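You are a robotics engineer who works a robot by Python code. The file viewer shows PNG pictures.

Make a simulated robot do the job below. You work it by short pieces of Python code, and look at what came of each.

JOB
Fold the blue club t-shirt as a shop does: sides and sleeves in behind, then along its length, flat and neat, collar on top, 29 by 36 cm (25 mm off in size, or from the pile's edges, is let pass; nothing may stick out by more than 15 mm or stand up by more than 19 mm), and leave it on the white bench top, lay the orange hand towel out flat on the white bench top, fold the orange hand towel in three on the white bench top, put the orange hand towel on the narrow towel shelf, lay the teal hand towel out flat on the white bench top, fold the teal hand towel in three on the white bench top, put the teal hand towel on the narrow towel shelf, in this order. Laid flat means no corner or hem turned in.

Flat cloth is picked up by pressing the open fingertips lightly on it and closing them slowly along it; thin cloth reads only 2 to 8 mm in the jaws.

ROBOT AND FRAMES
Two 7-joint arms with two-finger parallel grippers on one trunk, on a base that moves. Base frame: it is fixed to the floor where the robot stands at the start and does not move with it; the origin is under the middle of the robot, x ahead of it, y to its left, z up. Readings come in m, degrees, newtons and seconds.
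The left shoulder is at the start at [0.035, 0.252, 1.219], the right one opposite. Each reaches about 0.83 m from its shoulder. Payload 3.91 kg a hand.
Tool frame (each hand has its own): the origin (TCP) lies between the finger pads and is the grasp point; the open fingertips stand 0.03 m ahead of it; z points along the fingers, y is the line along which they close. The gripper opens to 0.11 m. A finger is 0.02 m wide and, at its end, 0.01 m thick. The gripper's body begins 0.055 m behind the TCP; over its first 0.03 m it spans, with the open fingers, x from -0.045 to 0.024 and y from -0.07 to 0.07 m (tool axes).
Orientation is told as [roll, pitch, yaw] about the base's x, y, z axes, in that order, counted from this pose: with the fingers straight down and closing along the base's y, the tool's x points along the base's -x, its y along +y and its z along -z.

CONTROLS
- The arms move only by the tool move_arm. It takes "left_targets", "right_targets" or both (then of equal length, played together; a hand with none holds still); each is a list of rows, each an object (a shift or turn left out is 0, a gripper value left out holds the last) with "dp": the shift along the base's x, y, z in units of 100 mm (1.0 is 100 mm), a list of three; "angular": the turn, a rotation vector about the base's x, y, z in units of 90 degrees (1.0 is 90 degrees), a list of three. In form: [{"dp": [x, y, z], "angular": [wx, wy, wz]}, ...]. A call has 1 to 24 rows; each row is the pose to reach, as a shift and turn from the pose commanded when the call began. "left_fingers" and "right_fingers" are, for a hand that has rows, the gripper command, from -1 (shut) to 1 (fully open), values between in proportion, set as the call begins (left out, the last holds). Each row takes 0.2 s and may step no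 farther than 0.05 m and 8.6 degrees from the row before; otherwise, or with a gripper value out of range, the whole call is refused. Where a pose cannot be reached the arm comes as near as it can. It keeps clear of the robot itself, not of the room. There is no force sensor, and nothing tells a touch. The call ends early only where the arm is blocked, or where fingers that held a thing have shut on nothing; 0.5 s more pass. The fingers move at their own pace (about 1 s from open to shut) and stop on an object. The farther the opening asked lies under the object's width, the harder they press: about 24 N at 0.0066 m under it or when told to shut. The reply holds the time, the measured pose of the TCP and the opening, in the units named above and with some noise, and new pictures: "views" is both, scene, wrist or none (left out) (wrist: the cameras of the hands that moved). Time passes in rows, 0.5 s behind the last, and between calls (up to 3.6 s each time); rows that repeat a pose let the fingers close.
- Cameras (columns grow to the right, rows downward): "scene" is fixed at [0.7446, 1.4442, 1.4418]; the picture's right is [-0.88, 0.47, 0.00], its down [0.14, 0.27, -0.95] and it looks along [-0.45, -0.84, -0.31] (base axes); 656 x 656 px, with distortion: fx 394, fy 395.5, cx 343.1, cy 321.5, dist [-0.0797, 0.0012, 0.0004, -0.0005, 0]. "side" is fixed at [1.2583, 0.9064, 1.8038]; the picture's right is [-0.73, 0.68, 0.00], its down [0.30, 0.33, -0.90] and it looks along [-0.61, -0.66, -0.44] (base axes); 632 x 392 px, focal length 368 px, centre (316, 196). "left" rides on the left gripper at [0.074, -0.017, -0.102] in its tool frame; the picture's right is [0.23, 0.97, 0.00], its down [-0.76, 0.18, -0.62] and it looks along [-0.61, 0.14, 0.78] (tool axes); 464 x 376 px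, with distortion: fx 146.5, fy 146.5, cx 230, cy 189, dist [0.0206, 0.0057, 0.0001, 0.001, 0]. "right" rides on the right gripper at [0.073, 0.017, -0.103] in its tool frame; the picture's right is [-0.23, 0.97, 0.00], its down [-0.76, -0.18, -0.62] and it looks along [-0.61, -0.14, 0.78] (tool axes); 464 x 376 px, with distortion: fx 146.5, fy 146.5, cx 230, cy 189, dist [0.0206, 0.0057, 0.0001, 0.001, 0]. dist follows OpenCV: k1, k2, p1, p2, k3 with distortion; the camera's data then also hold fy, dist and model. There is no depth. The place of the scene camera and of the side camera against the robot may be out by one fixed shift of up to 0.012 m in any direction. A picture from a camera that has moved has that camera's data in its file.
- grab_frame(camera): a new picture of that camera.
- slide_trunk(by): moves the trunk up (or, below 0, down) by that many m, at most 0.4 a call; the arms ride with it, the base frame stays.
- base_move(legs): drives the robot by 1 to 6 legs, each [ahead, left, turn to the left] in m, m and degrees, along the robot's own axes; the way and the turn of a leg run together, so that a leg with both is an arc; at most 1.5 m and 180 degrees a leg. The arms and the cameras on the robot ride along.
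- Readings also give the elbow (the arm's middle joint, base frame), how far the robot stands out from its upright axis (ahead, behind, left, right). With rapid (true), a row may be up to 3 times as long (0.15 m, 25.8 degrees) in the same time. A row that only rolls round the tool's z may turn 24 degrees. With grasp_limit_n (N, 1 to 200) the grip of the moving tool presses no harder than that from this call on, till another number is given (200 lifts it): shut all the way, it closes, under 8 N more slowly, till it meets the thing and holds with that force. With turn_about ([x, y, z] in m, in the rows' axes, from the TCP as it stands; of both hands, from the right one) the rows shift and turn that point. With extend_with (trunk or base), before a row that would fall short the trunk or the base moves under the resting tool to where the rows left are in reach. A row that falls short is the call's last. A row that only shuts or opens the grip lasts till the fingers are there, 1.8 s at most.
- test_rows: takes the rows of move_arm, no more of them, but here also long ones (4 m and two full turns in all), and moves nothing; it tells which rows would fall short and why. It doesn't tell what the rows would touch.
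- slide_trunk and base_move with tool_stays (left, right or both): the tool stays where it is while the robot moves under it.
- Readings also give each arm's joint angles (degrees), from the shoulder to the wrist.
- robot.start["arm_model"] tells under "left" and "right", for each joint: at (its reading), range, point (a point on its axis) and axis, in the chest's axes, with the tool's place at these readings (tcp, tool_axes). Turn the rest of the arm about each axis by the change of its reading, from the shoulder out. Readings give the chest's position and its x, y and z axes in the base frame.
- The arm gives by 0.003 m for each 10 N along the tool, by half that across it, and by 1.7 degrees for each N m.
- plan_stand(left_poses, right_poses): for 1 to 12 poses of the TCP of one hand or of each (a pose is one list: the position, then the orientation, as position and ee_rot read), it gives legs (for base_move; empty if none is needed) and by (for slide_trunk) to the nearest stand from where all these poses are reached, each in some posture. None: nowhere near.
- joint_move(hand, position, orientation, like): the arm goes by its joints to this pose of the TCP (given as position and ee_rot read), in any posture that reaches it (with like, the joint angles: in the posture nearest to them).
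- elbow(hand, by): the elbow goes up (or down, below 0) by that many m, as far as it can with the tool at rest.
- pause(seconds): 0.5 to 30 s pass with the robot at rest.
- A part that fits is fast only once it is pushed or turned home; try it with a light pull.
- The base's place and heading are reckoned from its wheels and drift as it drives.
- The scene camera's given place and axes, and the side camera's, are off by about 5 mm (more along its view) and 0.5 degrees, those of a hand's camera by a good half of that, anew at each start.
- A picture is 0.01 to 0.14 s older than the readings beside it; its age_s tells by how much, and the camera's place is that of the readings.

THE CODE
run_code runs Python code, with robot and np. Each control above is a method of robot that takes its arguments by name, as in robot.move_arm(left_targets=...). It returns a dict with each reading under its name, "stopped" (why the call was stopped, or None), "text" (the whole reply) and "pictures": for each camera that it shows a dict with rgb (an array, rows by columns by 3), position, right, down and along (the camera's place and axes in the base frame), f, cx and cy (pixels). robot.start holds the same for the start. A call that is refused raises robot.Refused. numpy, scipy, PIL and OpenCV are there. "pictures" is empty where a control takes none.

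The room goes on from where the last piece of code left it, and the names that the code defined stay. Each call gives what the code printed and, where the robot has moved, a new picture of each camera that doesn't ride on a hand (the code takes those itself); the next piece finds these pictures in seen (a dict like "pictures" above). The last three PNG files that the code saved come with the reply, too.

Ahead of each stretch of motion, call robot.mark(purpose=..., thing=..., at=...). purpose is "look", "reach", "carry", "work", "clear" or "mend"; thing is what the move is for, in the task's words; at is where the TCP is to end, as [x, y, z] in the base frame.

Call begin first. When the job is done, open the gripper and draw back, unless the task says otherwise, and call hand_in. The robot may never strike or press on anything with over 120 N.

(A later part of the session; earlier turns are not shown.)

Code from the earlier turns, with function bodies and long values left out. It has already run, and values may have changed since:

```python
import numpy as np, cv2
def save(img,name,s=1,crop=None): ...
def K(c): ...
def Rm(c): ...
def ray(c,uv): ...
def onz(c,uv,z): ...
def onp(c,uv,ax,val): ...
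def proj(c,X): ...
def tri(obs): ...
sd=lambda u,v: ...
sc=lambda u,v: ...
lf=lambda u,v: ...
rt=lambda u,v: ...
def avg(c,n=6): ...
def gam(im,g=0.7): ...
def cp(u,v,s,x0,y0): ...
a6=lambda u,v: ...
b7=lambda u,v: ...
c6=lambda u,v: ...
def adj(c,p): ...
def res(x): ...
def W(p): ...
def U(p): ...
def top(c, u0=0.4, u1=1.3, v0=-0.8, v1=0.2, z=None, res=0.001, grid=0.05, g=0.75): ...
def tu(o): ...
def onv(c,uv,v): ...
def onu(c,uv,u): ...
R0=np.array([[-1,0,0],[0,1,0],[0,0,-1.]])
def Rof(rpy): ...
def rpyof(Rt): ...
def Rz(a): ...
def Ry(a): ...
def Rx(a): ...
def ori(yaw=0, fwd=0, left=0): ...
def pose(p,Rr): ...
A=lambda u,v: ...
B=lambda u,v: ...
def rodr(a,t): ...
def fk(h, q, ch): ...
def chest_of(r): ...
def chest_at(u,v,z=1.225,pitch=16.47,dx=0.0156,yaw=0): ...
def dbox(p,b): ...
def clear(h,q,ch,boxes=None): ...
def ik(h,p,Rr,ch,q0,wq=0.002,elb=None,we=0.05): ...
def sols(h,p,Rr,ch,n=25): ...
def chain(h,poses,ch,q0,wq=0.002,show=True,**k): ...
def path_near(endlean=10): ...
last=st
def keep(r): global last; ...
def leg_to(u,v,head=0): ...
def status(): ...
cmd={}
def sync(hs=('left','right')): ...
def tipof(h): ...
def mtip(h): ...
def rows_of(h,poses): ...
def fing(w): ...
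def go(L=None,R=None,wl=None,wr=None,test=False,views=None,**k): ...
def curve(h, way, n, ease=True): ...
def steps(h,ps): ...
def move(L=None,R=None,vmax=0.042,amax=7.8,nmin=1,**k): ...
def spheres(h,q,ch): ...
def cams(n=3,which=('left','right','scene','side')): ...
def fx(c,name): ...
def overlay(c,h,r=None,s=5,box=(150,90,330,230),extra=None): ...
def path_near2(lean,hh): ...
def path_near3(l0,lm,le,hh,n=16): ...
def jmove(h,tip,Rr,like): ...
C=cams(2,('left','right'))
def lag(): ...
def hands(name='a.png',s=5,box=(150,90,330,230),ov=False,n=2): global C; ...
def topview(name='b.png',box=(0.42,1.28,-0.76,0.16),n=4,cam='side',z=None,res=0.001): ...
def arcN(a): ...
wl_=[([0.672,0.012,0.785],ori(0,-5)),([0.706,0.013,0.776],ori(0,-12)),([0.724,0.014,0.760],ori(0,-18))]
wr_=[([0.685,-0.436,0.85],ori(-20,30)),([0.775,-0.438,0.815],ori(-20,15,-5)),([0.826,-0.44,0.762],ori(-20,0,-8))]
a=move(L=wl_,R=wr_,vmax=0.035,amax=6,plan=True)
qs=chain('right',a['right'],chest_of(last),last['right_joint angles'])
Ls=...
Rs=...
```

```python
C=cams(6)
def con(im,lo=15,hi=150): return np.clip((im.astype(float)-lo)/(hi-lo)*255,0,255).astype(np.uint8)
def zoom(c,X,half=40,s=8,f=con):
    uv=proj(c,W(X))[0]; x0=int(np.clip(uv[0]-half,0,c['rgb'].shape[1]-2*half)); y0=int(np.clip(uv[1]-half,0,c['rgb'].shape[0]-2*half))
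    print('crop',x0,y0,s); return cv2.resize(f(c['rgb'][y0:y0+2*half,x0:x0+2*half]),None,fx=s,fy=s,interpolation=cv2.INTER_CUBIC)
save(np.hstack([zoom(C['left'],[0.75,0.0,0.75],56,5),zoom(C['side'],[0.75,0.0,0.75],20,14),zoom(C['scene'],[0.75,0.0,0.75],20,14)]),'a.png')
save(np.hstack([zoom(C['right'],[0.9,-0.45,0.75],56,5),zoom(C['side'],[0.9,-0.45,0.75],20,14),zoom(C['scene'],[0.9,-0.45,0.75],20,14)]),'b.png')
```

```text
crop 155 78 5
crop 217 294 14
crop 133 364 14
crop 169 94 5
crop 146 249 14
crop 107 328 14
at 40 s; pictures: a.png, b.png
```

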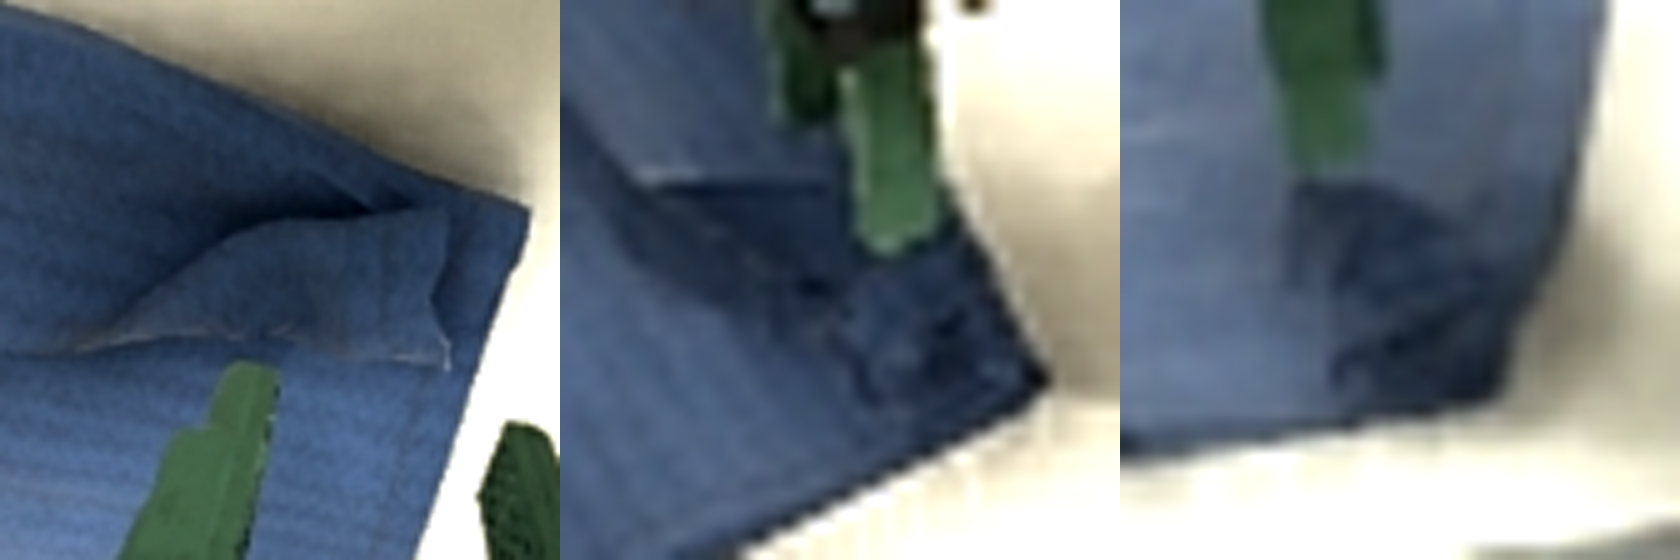

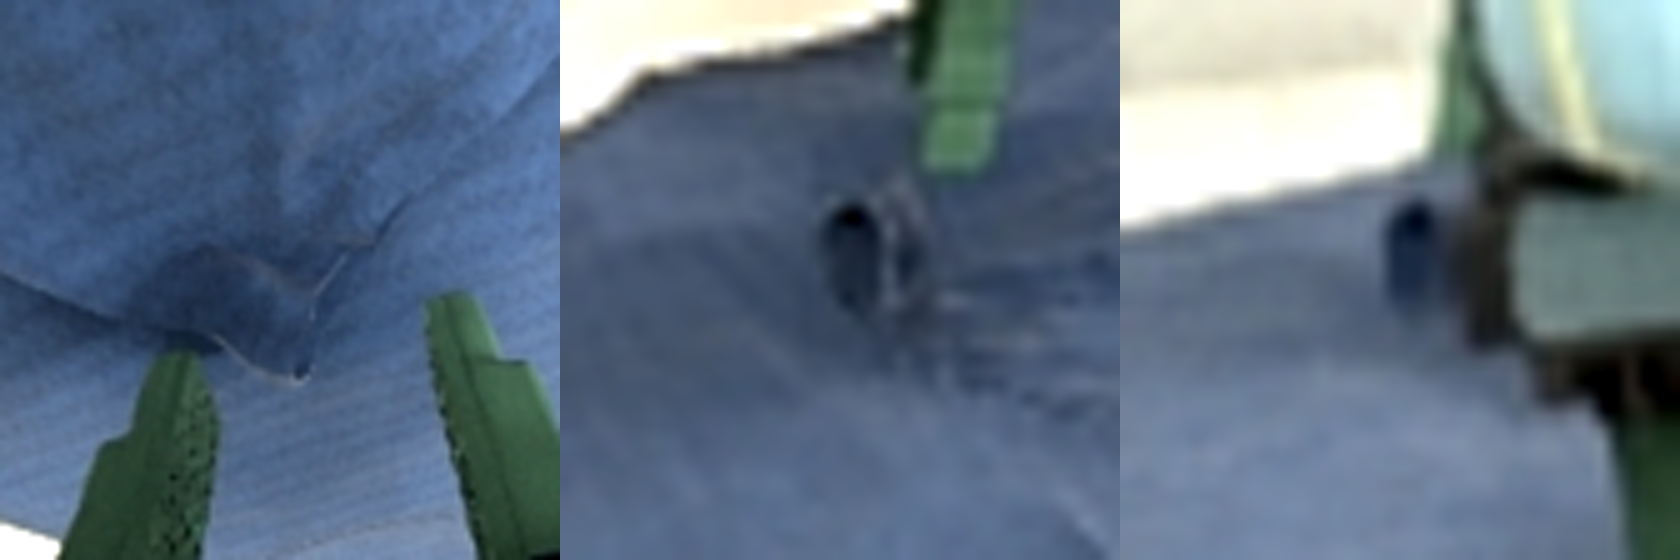

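```python
robot.mark(purpose='work',thing='blue club t-shirt, stroke hem corner and sleeve tip flat',at=list(W([0.81,0.025,0.78])))
wl_=[([0.708,0.022,0.785],ori(0,12)),([0.706,0.022,0.759],ori(0,15))]
wr_=[([0.855,-0.455,0.785],ori(-10,28)),([0.862,-0.456,0.762],ori(-10,32))]
a=move(L=wl_,R=wr_,vmax=0.025,amax=6,plan=True)
Ls=a['left']+[([u,0.022,z],ori(0,15)) for u,z in((0.72,0.758),(0.738,0.757),(0.756,0.754),(0.774,0.751),(0.792,0.750),(0.808,0.750),(0.818,0.758),(0.822,0.778),(0.822,0.80))]
Rs=a['right']+[([u,-0.456-(u-0.862)*0.12,z],ori(-10,l)) for u,z,l in((0.875,0.758,33),(0.888,0.757,34),(0.901,0.756,35),(0.914,0.755,35),(0.927,0.755,36),(0.94,0.755,37),(0.948,0.763,38),(0.95,0.782,39),(0.95,0.803,40))]
print(steps('left',Ls),steps('right',Rs)); r=go(Ls,Rs,test=True)
if 'every row' in r['text']:
    go(Ls,Rs,wl=0.028,wr=0.006); status()
    hands('a.png',2,(0,0,464,376)); c=topview('b.png'); save(np.vstack([top(C['left'],0.62,0.98,-0.66,0.14,z=0.746,res=0.0007),top(C['right'],0.62,0.98,-0.66,0.14,z=0.746,res=0.0007)]),'c.png')
```

```text
(np.float64(0.02200000000000002), np.float64(4.04810442150053)) (np.float64(0.02067090311555412), np.float64(3.4795871015479647))
every row is in reach
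t 43.7 base [0.2035 0.1043] 1.6 chest [0.2627 0.1056 1.0716] pitch 32.3
left tip [0.8203 0.0224 0.802 ] rpy [ -0.4 -15.5  -0. ] w 0.0281 [ 119.   -9.  -94.   56. -105.   78. -114.] elb [0.6  0.28 1.04] ('back', 0.413)
right tip [ 0.95   -0.4658  0.8027] rpy [  8.3 -39.6 -13.2] w 0.0063 [ 89.  41. -17.  43.  50. -61. -10.] elb [ 0.52 -0.35  0.94] ('rail', 0.197)
at 44 s; pictures: scene, side, a.png, b.png, c.png
```

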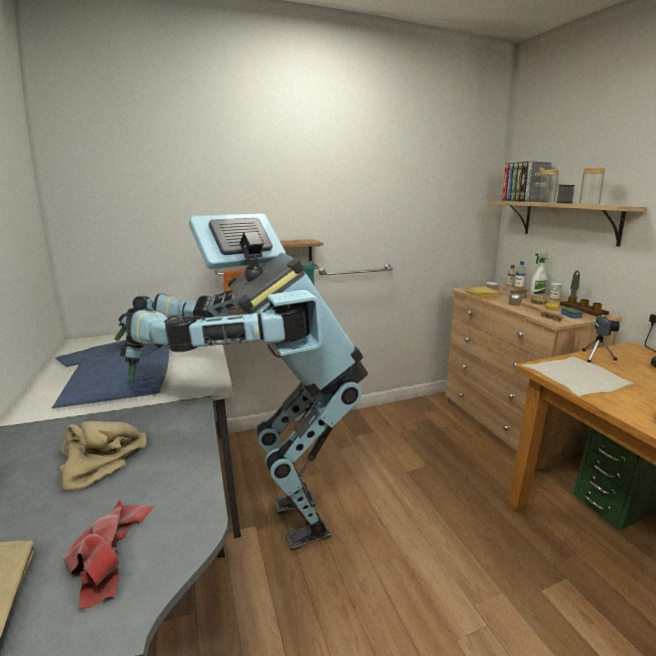

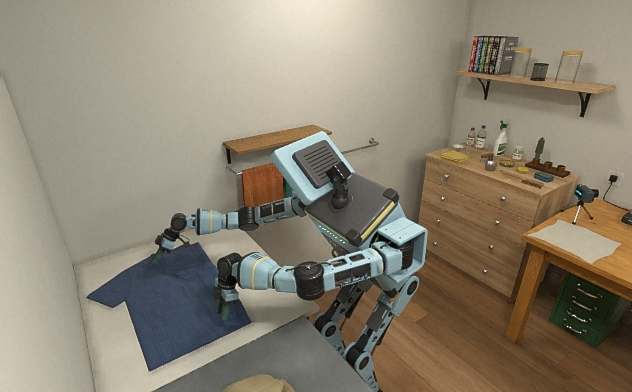

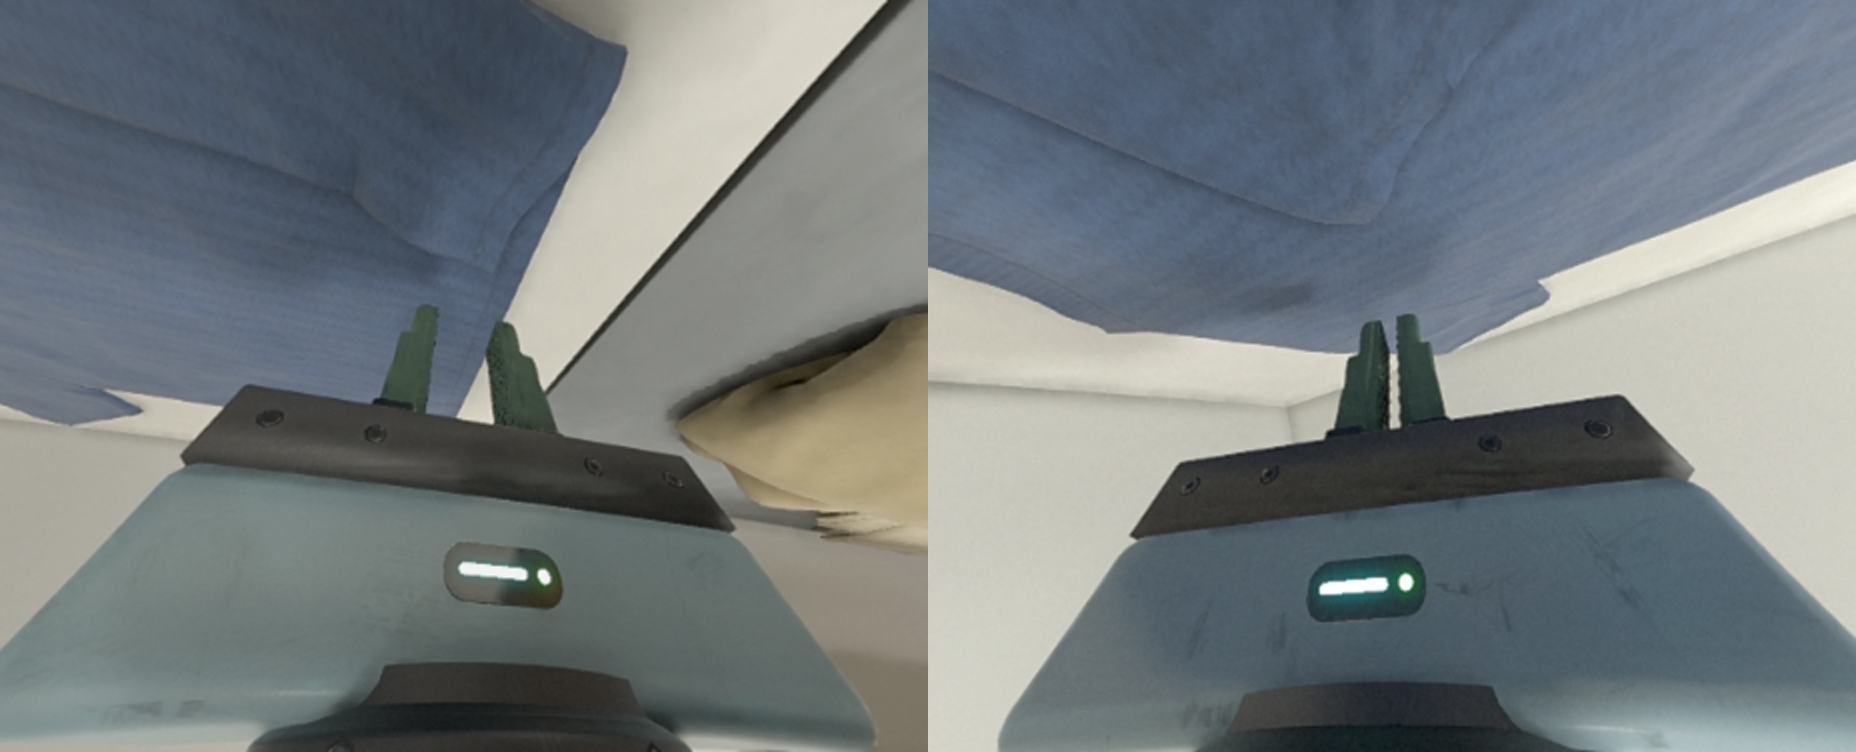

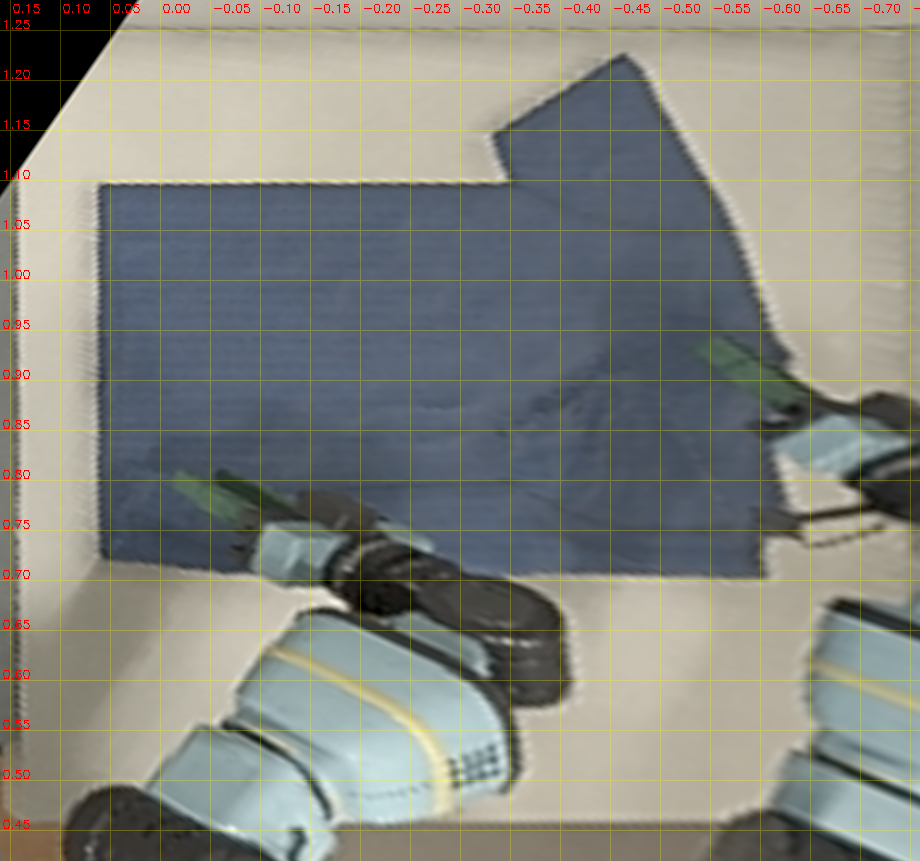

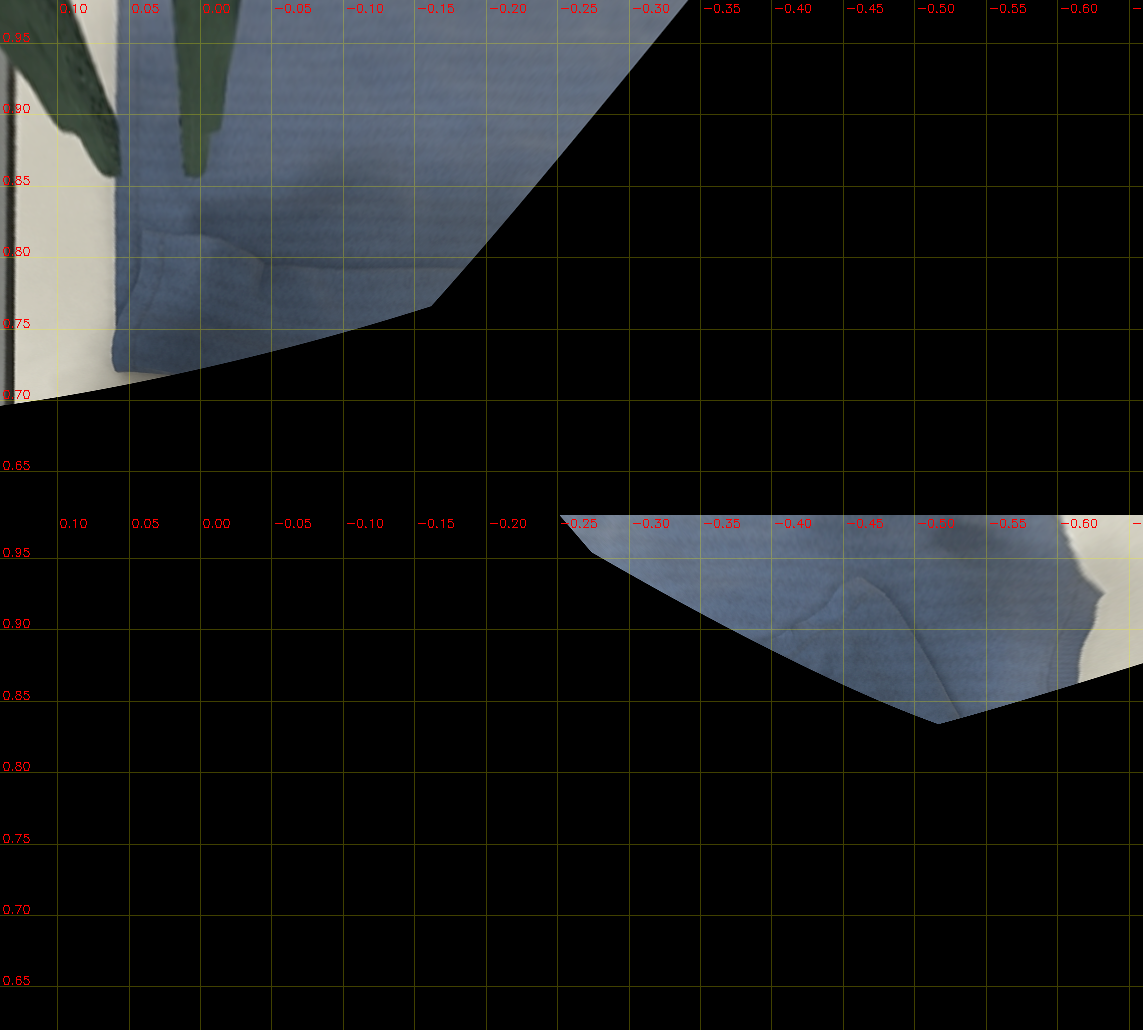

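```python
ch=chest_of(last)
for dv in(-0.1,-0.2,-0.28):
    c2=(ch[0]+[0,dv,0],ch[1])
    if dv==-0.1: qq={h:last[h+'_joint angles'] for h in cmd}
    for h in cmd: qq[h]=chain(h,[(tipof(h),cmd[h][1])],c2,qq[h])[0]
robot.mark(purpose='reach',thing='blue club t-shirt, far side',at=list(W([1.09,0.025,0.77])))
lg=leg_to(0.20,-0.18,1.6); print(lg)
r=keep(robot.base_move(legs=[lg],tool_stays='both')); sync(); status(); print(r['stands out'])
```

```text
l [0.822 0.022 0.8  ] [ 119.    8.  -94.   74. -105.   78. -114.] 0.0 0.0 [0.61 0.28 1.04] ('back', 0.41)
r [ 0.95  -0.467  0.803] [ 80.  38. -18.  64.  42. -67.   8.] 0.0 0.0 [ 0.51 -0.44  0.9 ] ('rail', 0.109)
l [0.822 0.022 0.8  ] [ 120.   24.  -95.   85. -105.   77. -118.] 0.0 0.0 [0.59 0.27 1.04] ('back', 0.41)
r [ 0.95  -0.467  0.803] [ 78.  32. -22.  75.  33. -72.  22.] 0.0 0.0 [ 0.52 -0.51  0.88] ('rail', 0.05)
l [0.822 0.022 0.8  ] [ 120.   35.  -95.   89. -104.   75. -124.] 0.0 0.0 [0.56 0.25 1.05] ('back', 0.41)
r [ 0.95  -0.467  0.803] [ 79.  26. -26.  79.  26. -76.  30.] 0.0 0.0 [ 0.53 -0.55  0.87] ('rail', 0.026)
[-0.011466098760451238, -0.2840776373860415, 8.881784197001252e-16]
t 50.0 base [ 0.2038 -0.1766] 1.5 chest [ 0.2581 -0.1737  1.0724] pitch 32.3
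left tip [0.8197 0.0274 0.8017] rpy [ -0.4 -15.4   0.1] w 0.0281 [ 119.   35.  -94.   89. -105.   75. -125.] elb [0.55 0.25 1.04] ('back', 0.413)
right tip [ 0.9505 -0.4607  0.8036] rpy [  8.3 -39.6 -13.2] w 0.0063 [ 80.  26. -29.  78.  27. -74.  32.] elb [ 0.53 -0.55  0.88] ('rail', 0.025)
[0.75, 0.31, 0.49, 0.46]
at 50 s; pictures: scene, side
```

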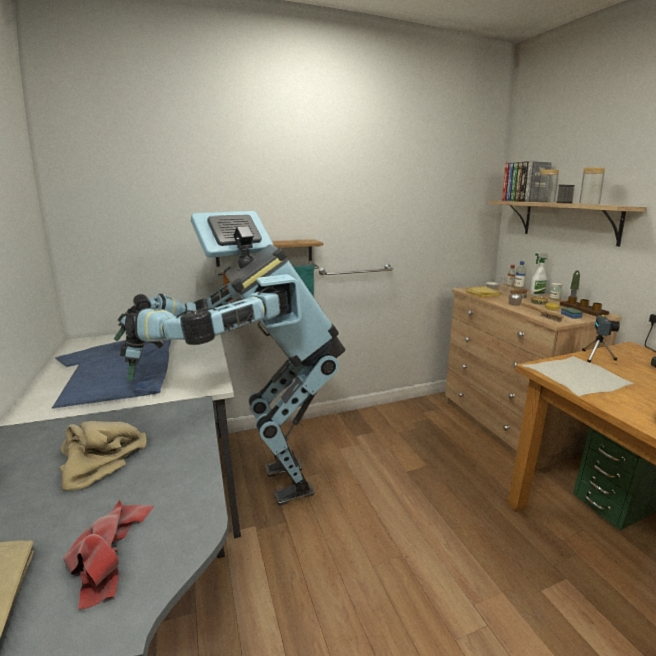

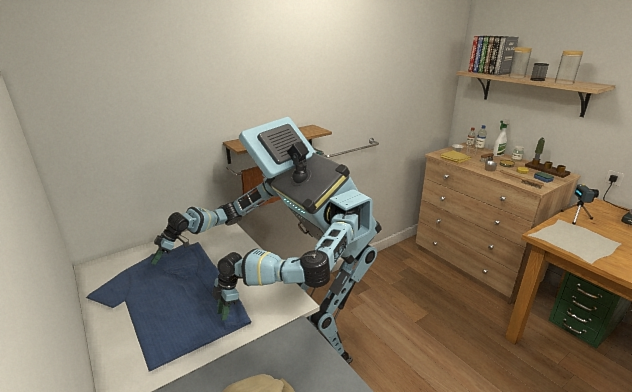

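```python
lg=leg_to(0.40,-0.185,7); print(lg)
r=keep(robot.base_move(legs=[lg])); sync(); status(); print(r['stands out'])
hands('a.png',2,(0,0,464,376)); c=topview('b.png')
```

```text
[0.19516138905541264, -0.022947738805333098, 5.5]
t 51.9 base [ 0.3902 -0.1813] 6.7 chest [ 0.45   -0.1768  1.0721] pitch 32.3
left tip [0.9904 0.0757 0.8012] rpy [ -0.4 -15.4   5.4] w 0.0281 [ 119.   35.  -94.   89. -105.   75. -125.] elb [0.7  0.28 1.05] ('back', 0.238)
right tip [ 1.1658 -0.3983  0.8031] rpy [  8.3 -39.6  -7.9] w 0.0063 [ 80.  26. -29.  78.  27. -74.  32.] elb [ 0.75 -0.53  0.88] ('shelf', 0.084)
[0.76, 0.31, 0.49, 0.46]
at 52 s; pictures: scene, side, a.png, b.png
```

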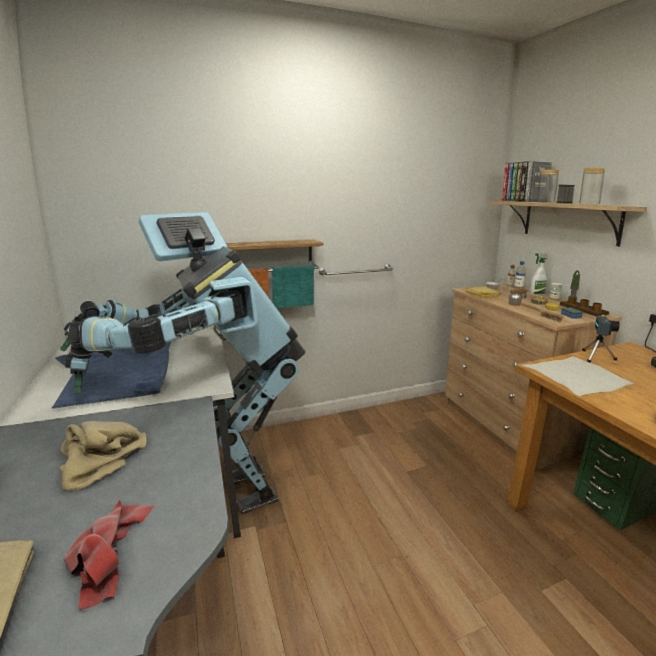

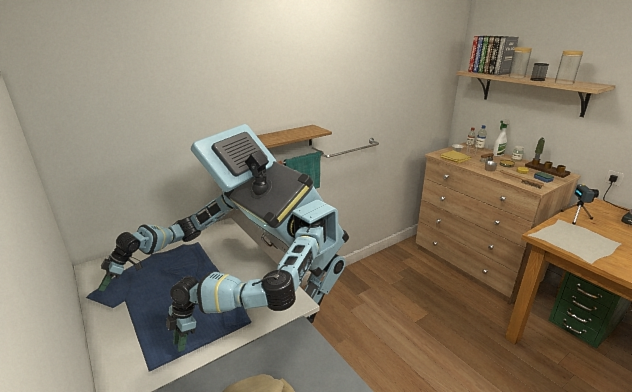

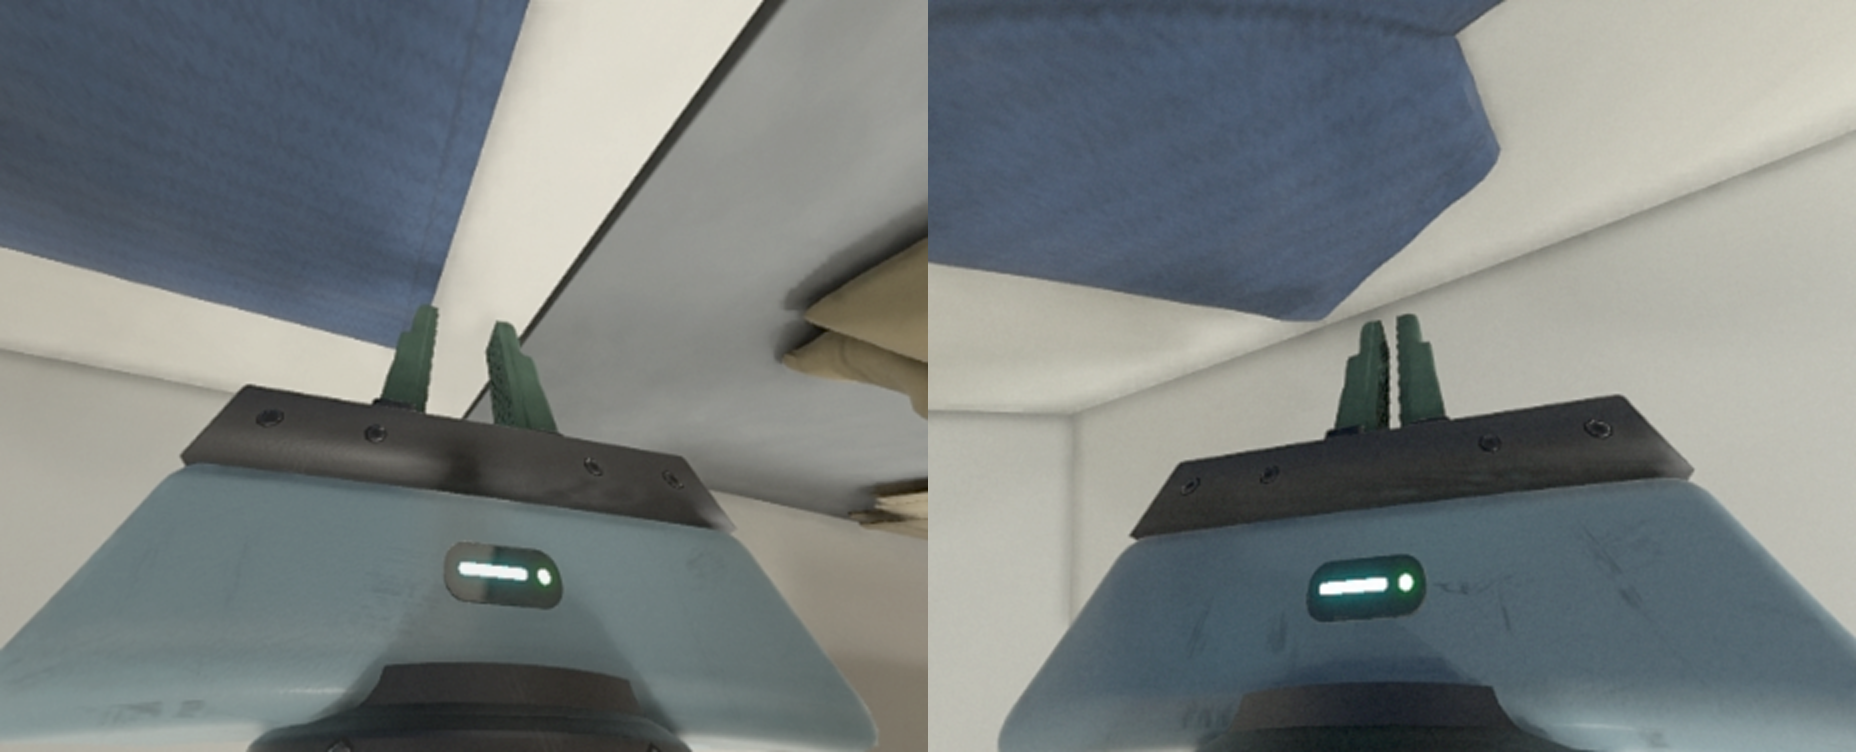

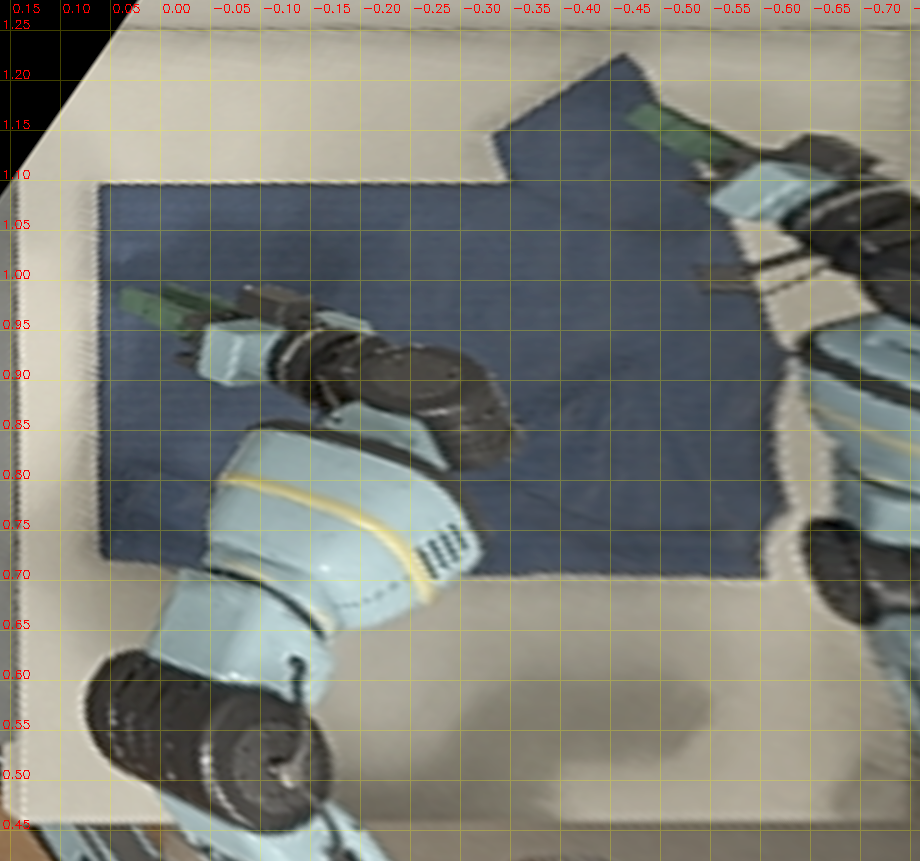

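```python
save(np.hstack([top(C['left'],0.95,1.27,-0.15,0.16,z=0.741,res=0.0005,grid=0.02),top(C['right'],0.95,1.27,-0.62,-0.25,z=0.742,res=0.0005,grid=0.02)]),'a.png')
save(top(c,0.95,1.27,-0.62,0.16,z=0.740,res=0.0006,grid=0.02),'b.png')
def ori2(yaw,lean): return Rz(yaw)@Ry(-lean)@R0   # lean about the closing axis
ch=chest_of(last)
ps=[([1.207,-0.445,0.79],ori2(31.8,35)),([1.207,-0.445,0.745],ori2(31.8,35)),([1.198,-0.43,0.745],ori2(31.8,35)),([1.14,-0.43,0.82],ori2(28,35)),([1.02,-0.435,0.86],ori2(22,35)),([0.90,-0.44,0.82],ori2(20,30)),([0.85,-0.44,0.76],ori2(20,25))]
chain('right',ps,ch,last['right_joint angles'])
ps=[([1.09,0.025,0.79],ori2(0,20)),([1.09,0.025,0.745],ori2(0,20)),([1.02,0.012,0.785],ori2(0,35)),([0.96,0.015,0.76],ori2(0,45))]
chain('left',ps,ch,last['left_joint angles'])
```

```text
r [ 1.207 -0.445  0.79 ] [ 94.  25. -24.  44.  50. -70. -29.] 0.0 0.0 [ 0.79 -0.52  0.94] ('back', 0.028)
r [ 1.207 -0.445  0.745] [ 92.  23. -24.  38.  50. -64. -33.] 0.0 0.0 [ 0.79 -0.51  0.93] ('back', 0.028)
r [ 1.198 -0.43   0.745] [ 89.  23. -24.  45.  49. -66. -28.] 0.0 0.0 [ 0.78 -0.51  0.91] ('back', 0.037)
r [ 1.14 -0.43  0.82] [ 81.  32. -21.  77.  47. -81.  -9.] 0.0 0.0 [ 0.75 -0.56  0.89] ('shelf', 0.084)
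r [ 1.02  -0.435  0.86 ] [ 66.  40. -13. 111.  47. -94.  12.] 0.0 0.0 [ 0.69 -0.61  0.86] ('wall', 0.065)
r [ 0.9  -0.44  0.82] [  45.   44.   -4.  133.   48. -100.   22.] 0.0 0.0 [ 0.61 -0.64  0.83] ('wall', 0.033)
r [ 0.85 -0.44  0.76] [ 32.  44.  -3. 138.  43. -97.  22.] 0.0 0.0 [ 0.55 -0.65  0.82] ('wall', 0.026)
l [1.09  0.025 0.79 ] [ 117.   17.  -93.   60. -105.   68. -140.] 0.0 0.0 [0.75 0.18 1.03] ('back', 0.151)
l [1.09  0.025 0.745] [ 113.   16.  -94.   57. -107.   64. -141.] 0.0 0.0 [0.75 0.18 1.01] ('back', 0.151)
l [1.02  0.012 0.785] [ 112.   32.  -93.   97. -132.   67. -112.] 0.0 0.0 [0.71 0.26 1.01] ('back', 0.246)
l [0.96  0.015 0.76 ] [ 104.   39.  -95.  114. -155.   70.  -98.] 0.0 0.0 [0.68 0.29 0.97] ('back', 0.321)
at 52 s; pictures: a.png, b.png
```

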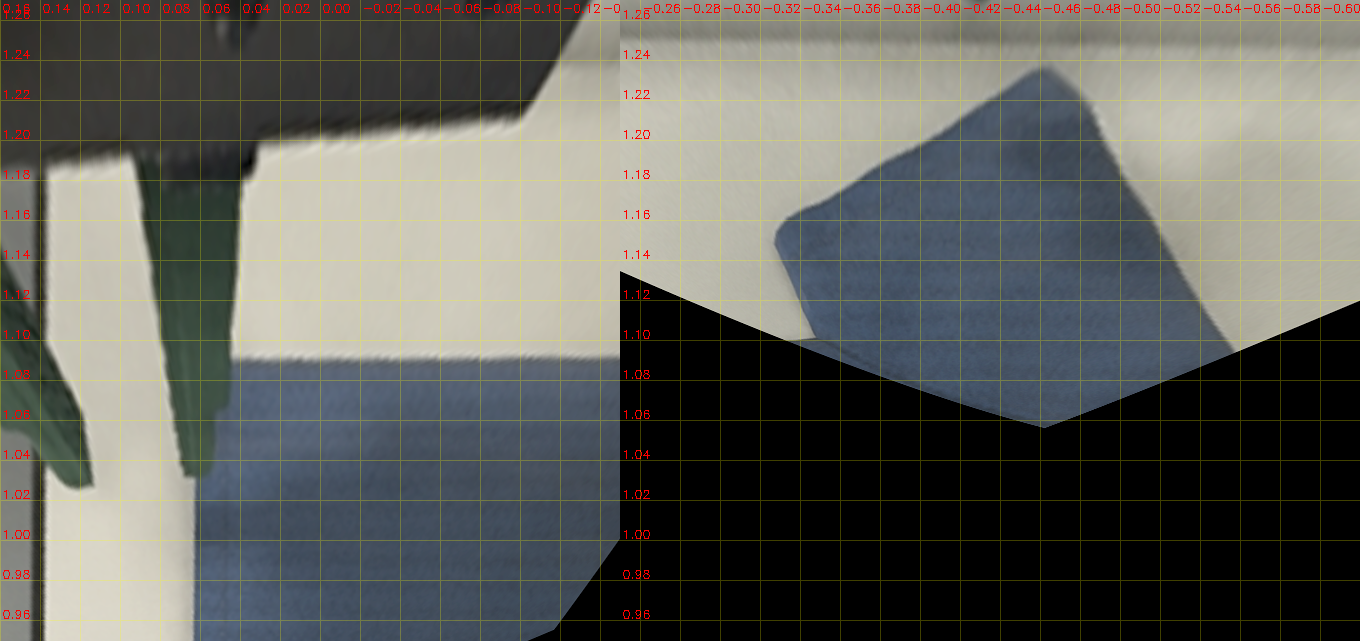

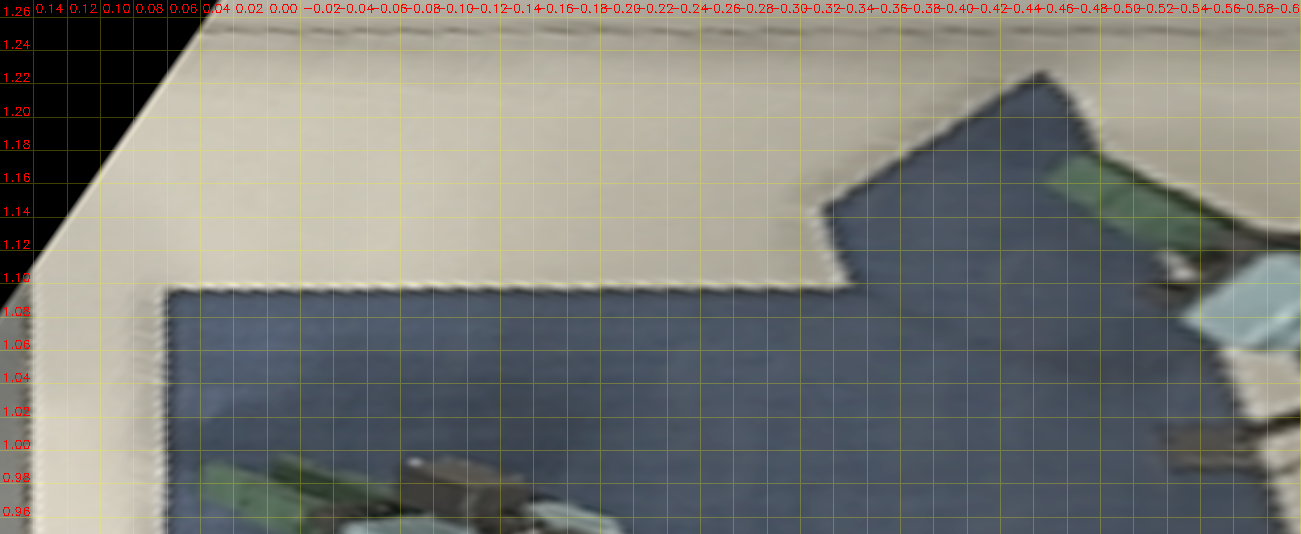

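```python
robot.mark(purpose='reach',thing='blue club t-shirt, far hem corner and cuff',at=list(W([1.086,0.03,0.77])))
dF=np.array([-0.53,0.848]); nF=np.array([0.848,0.53])
gL=np.array([1.086,0.063-0.033]); gR=np.array([1.229,-0.463])+dF*0.033-nF*0.002
print(gR)
move(L=[([1.06,0.04,0.795],ori2(1,15)),([*gL,0.765],ori2(0,15))],R=[([1.195,-0.428,0.795],ori2(22,36)),([*gR,0.772],ori2(32,35))],wl=0.04,wr=0.04,vmax=0.03); status()
hands('a.png',ov=True)
save(np.hstack([top(C['left'],0.98,1.27,-0.15,0.16,z=0.741,res=0.0005,grid=0.02),top(C['right'],0.98,1.27,-0.62,-0.25,z=0.743,res=0.0005,grid=0.02)]),'b.png')
```

```text
[ 1.2098 -0.4361]
t 53.6 base [ 0.3907 -0.1814] 6.7 chest [ 0.4497 -0.1768  1.0722] pitch 32.3
left tip [1.0855 0.0301 0.7656] rpy [  0.2 -15.    0.1] w 0.0403 [ 115.   14.  -93.   53. -102.   70. -145.] elb [0.76 0.17 1.02] ('back', 0.146)
right tip [ 1.2101 -0.4354  0.7729] rpy [  0. -35.  32.] w 0.0403 [ 95.  24. -30.  41.  54. -65. -29.] elb [ 0.8  -0.51  0.94] ('back', 0.024)
at 54 s; pictures: scene, side, a.png, b.png
```

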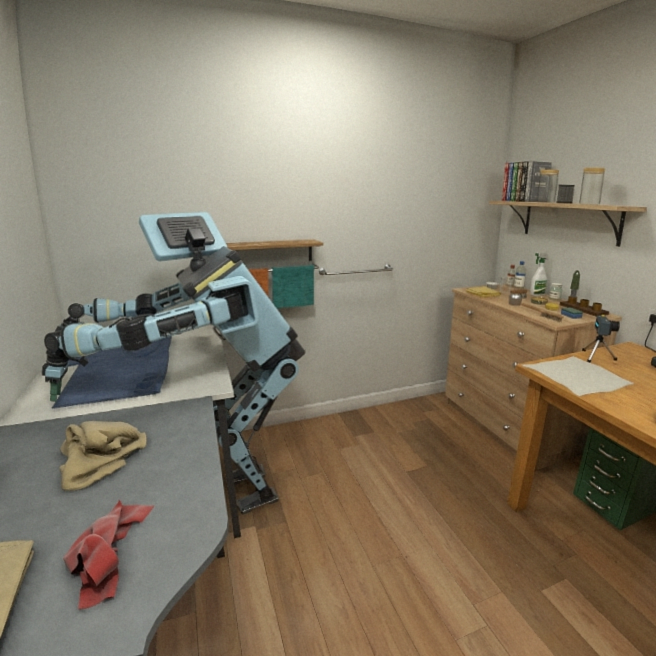

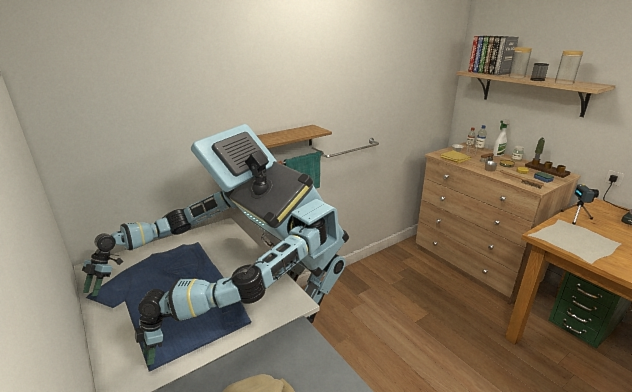

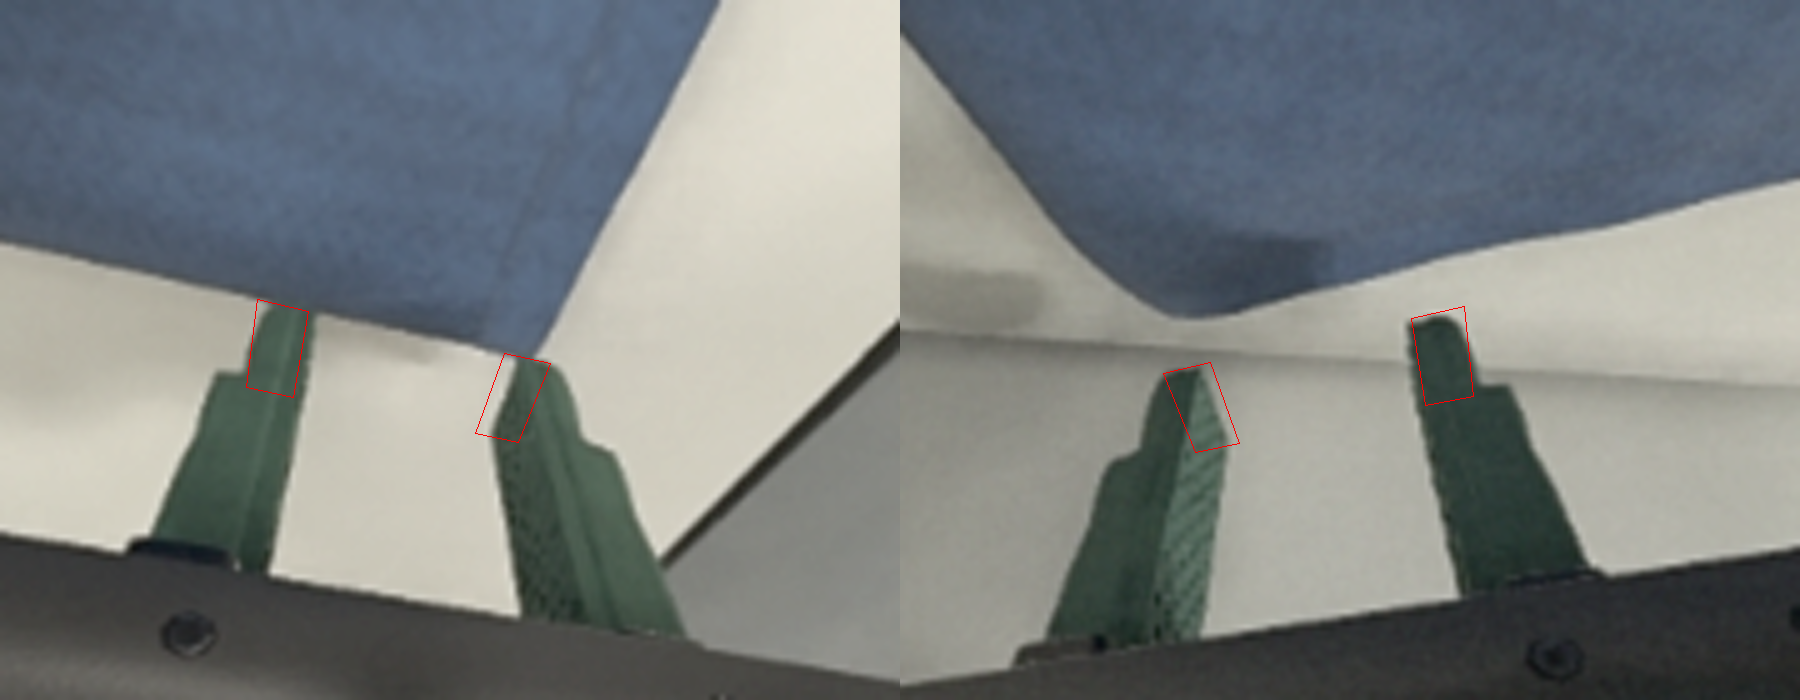

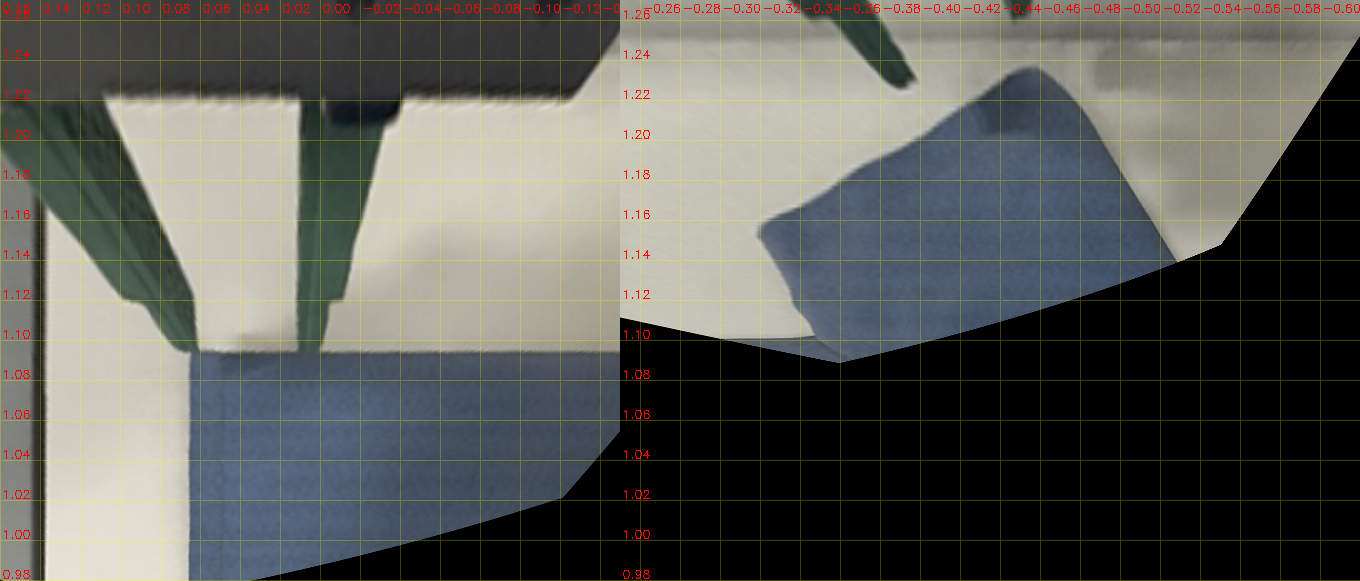

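```python
gL=np.array([1.088,0.032]); gR=np.array([1.2075,-0.434])
move(L=[([*gL,0.7405],ori2(0,15))],R=[([*gR,0.745],ori2(32,35))],vmax=0.014); lag()
hands('a.png')
```

```text
l cmd [1.088  0.032  0.7405] meas [1.0874 0.0319 0.7427] w 0.0400 | r cmd [ 1.2075 -0.434   0.745 ] meas [ 1.2085 -0.4337  0.7492] w 0.0403
at 54 s; pictures: scene, side, a.png
```

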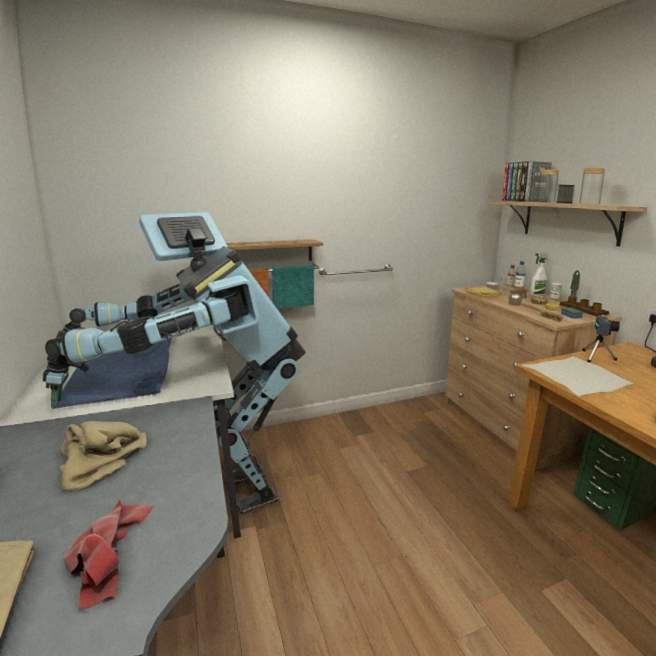

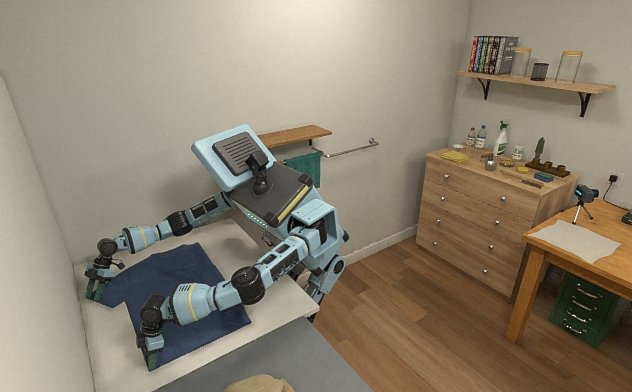

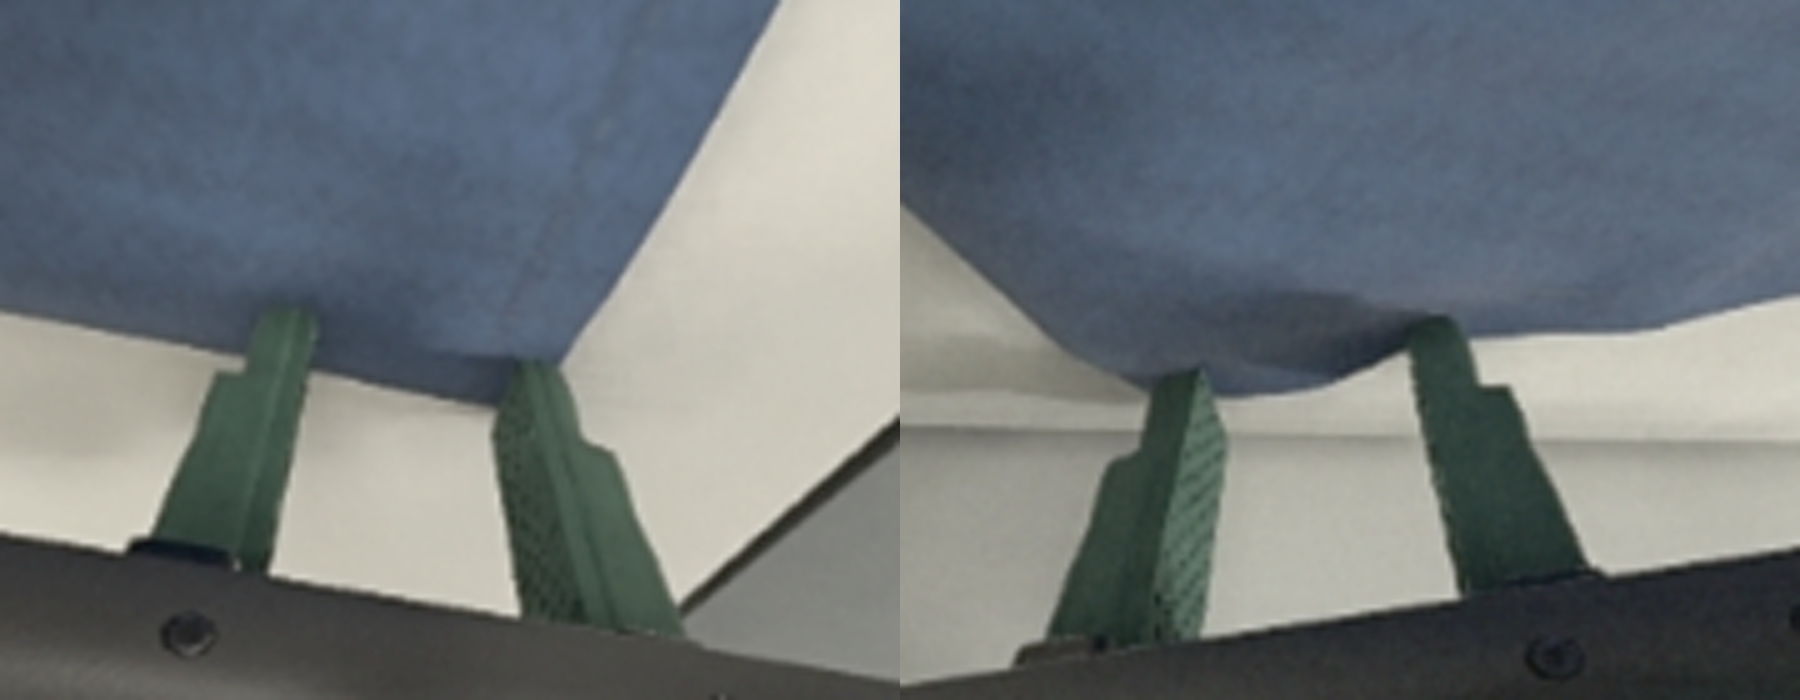

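```python
r=robot.grab_frame(camera='side'); print(r['text'][:900])
status(); lag()
hands('a.png')
```

```text
taken
t 54.4 base [ 0.3907 -0.1814] 6.7 chest [ 0.449  -0.1768  1.0724] pitch 32.2
left tip [1.0874 0.0319 0.7427] rpy [  0.2 -15.2   0.1] w 0.04 [ 113.   13.  -93.   50. -102.   68. -147.] elb [0.75 0.16 1.01] ('back', 0.144)
right tip [ 1.2085 -0.4337  0.7492] rpy [  0.  -35.5  31.9] w 0.0403 [ 93.  24. -30.  39.  54. -62. -30.] elb [ 0.79 -0.51  0.93] ('back', 0.026)
l cmd [1.088  0.032  0.7405] meas [1.0874 0.0319 0.7427] w 0.0400 | r cmd [ 1.2075 -0.434   0.745 ] meas [ 1.2085 -0.4337  0.7492] w 0.0403
at 54 s; pictures: a.png
```

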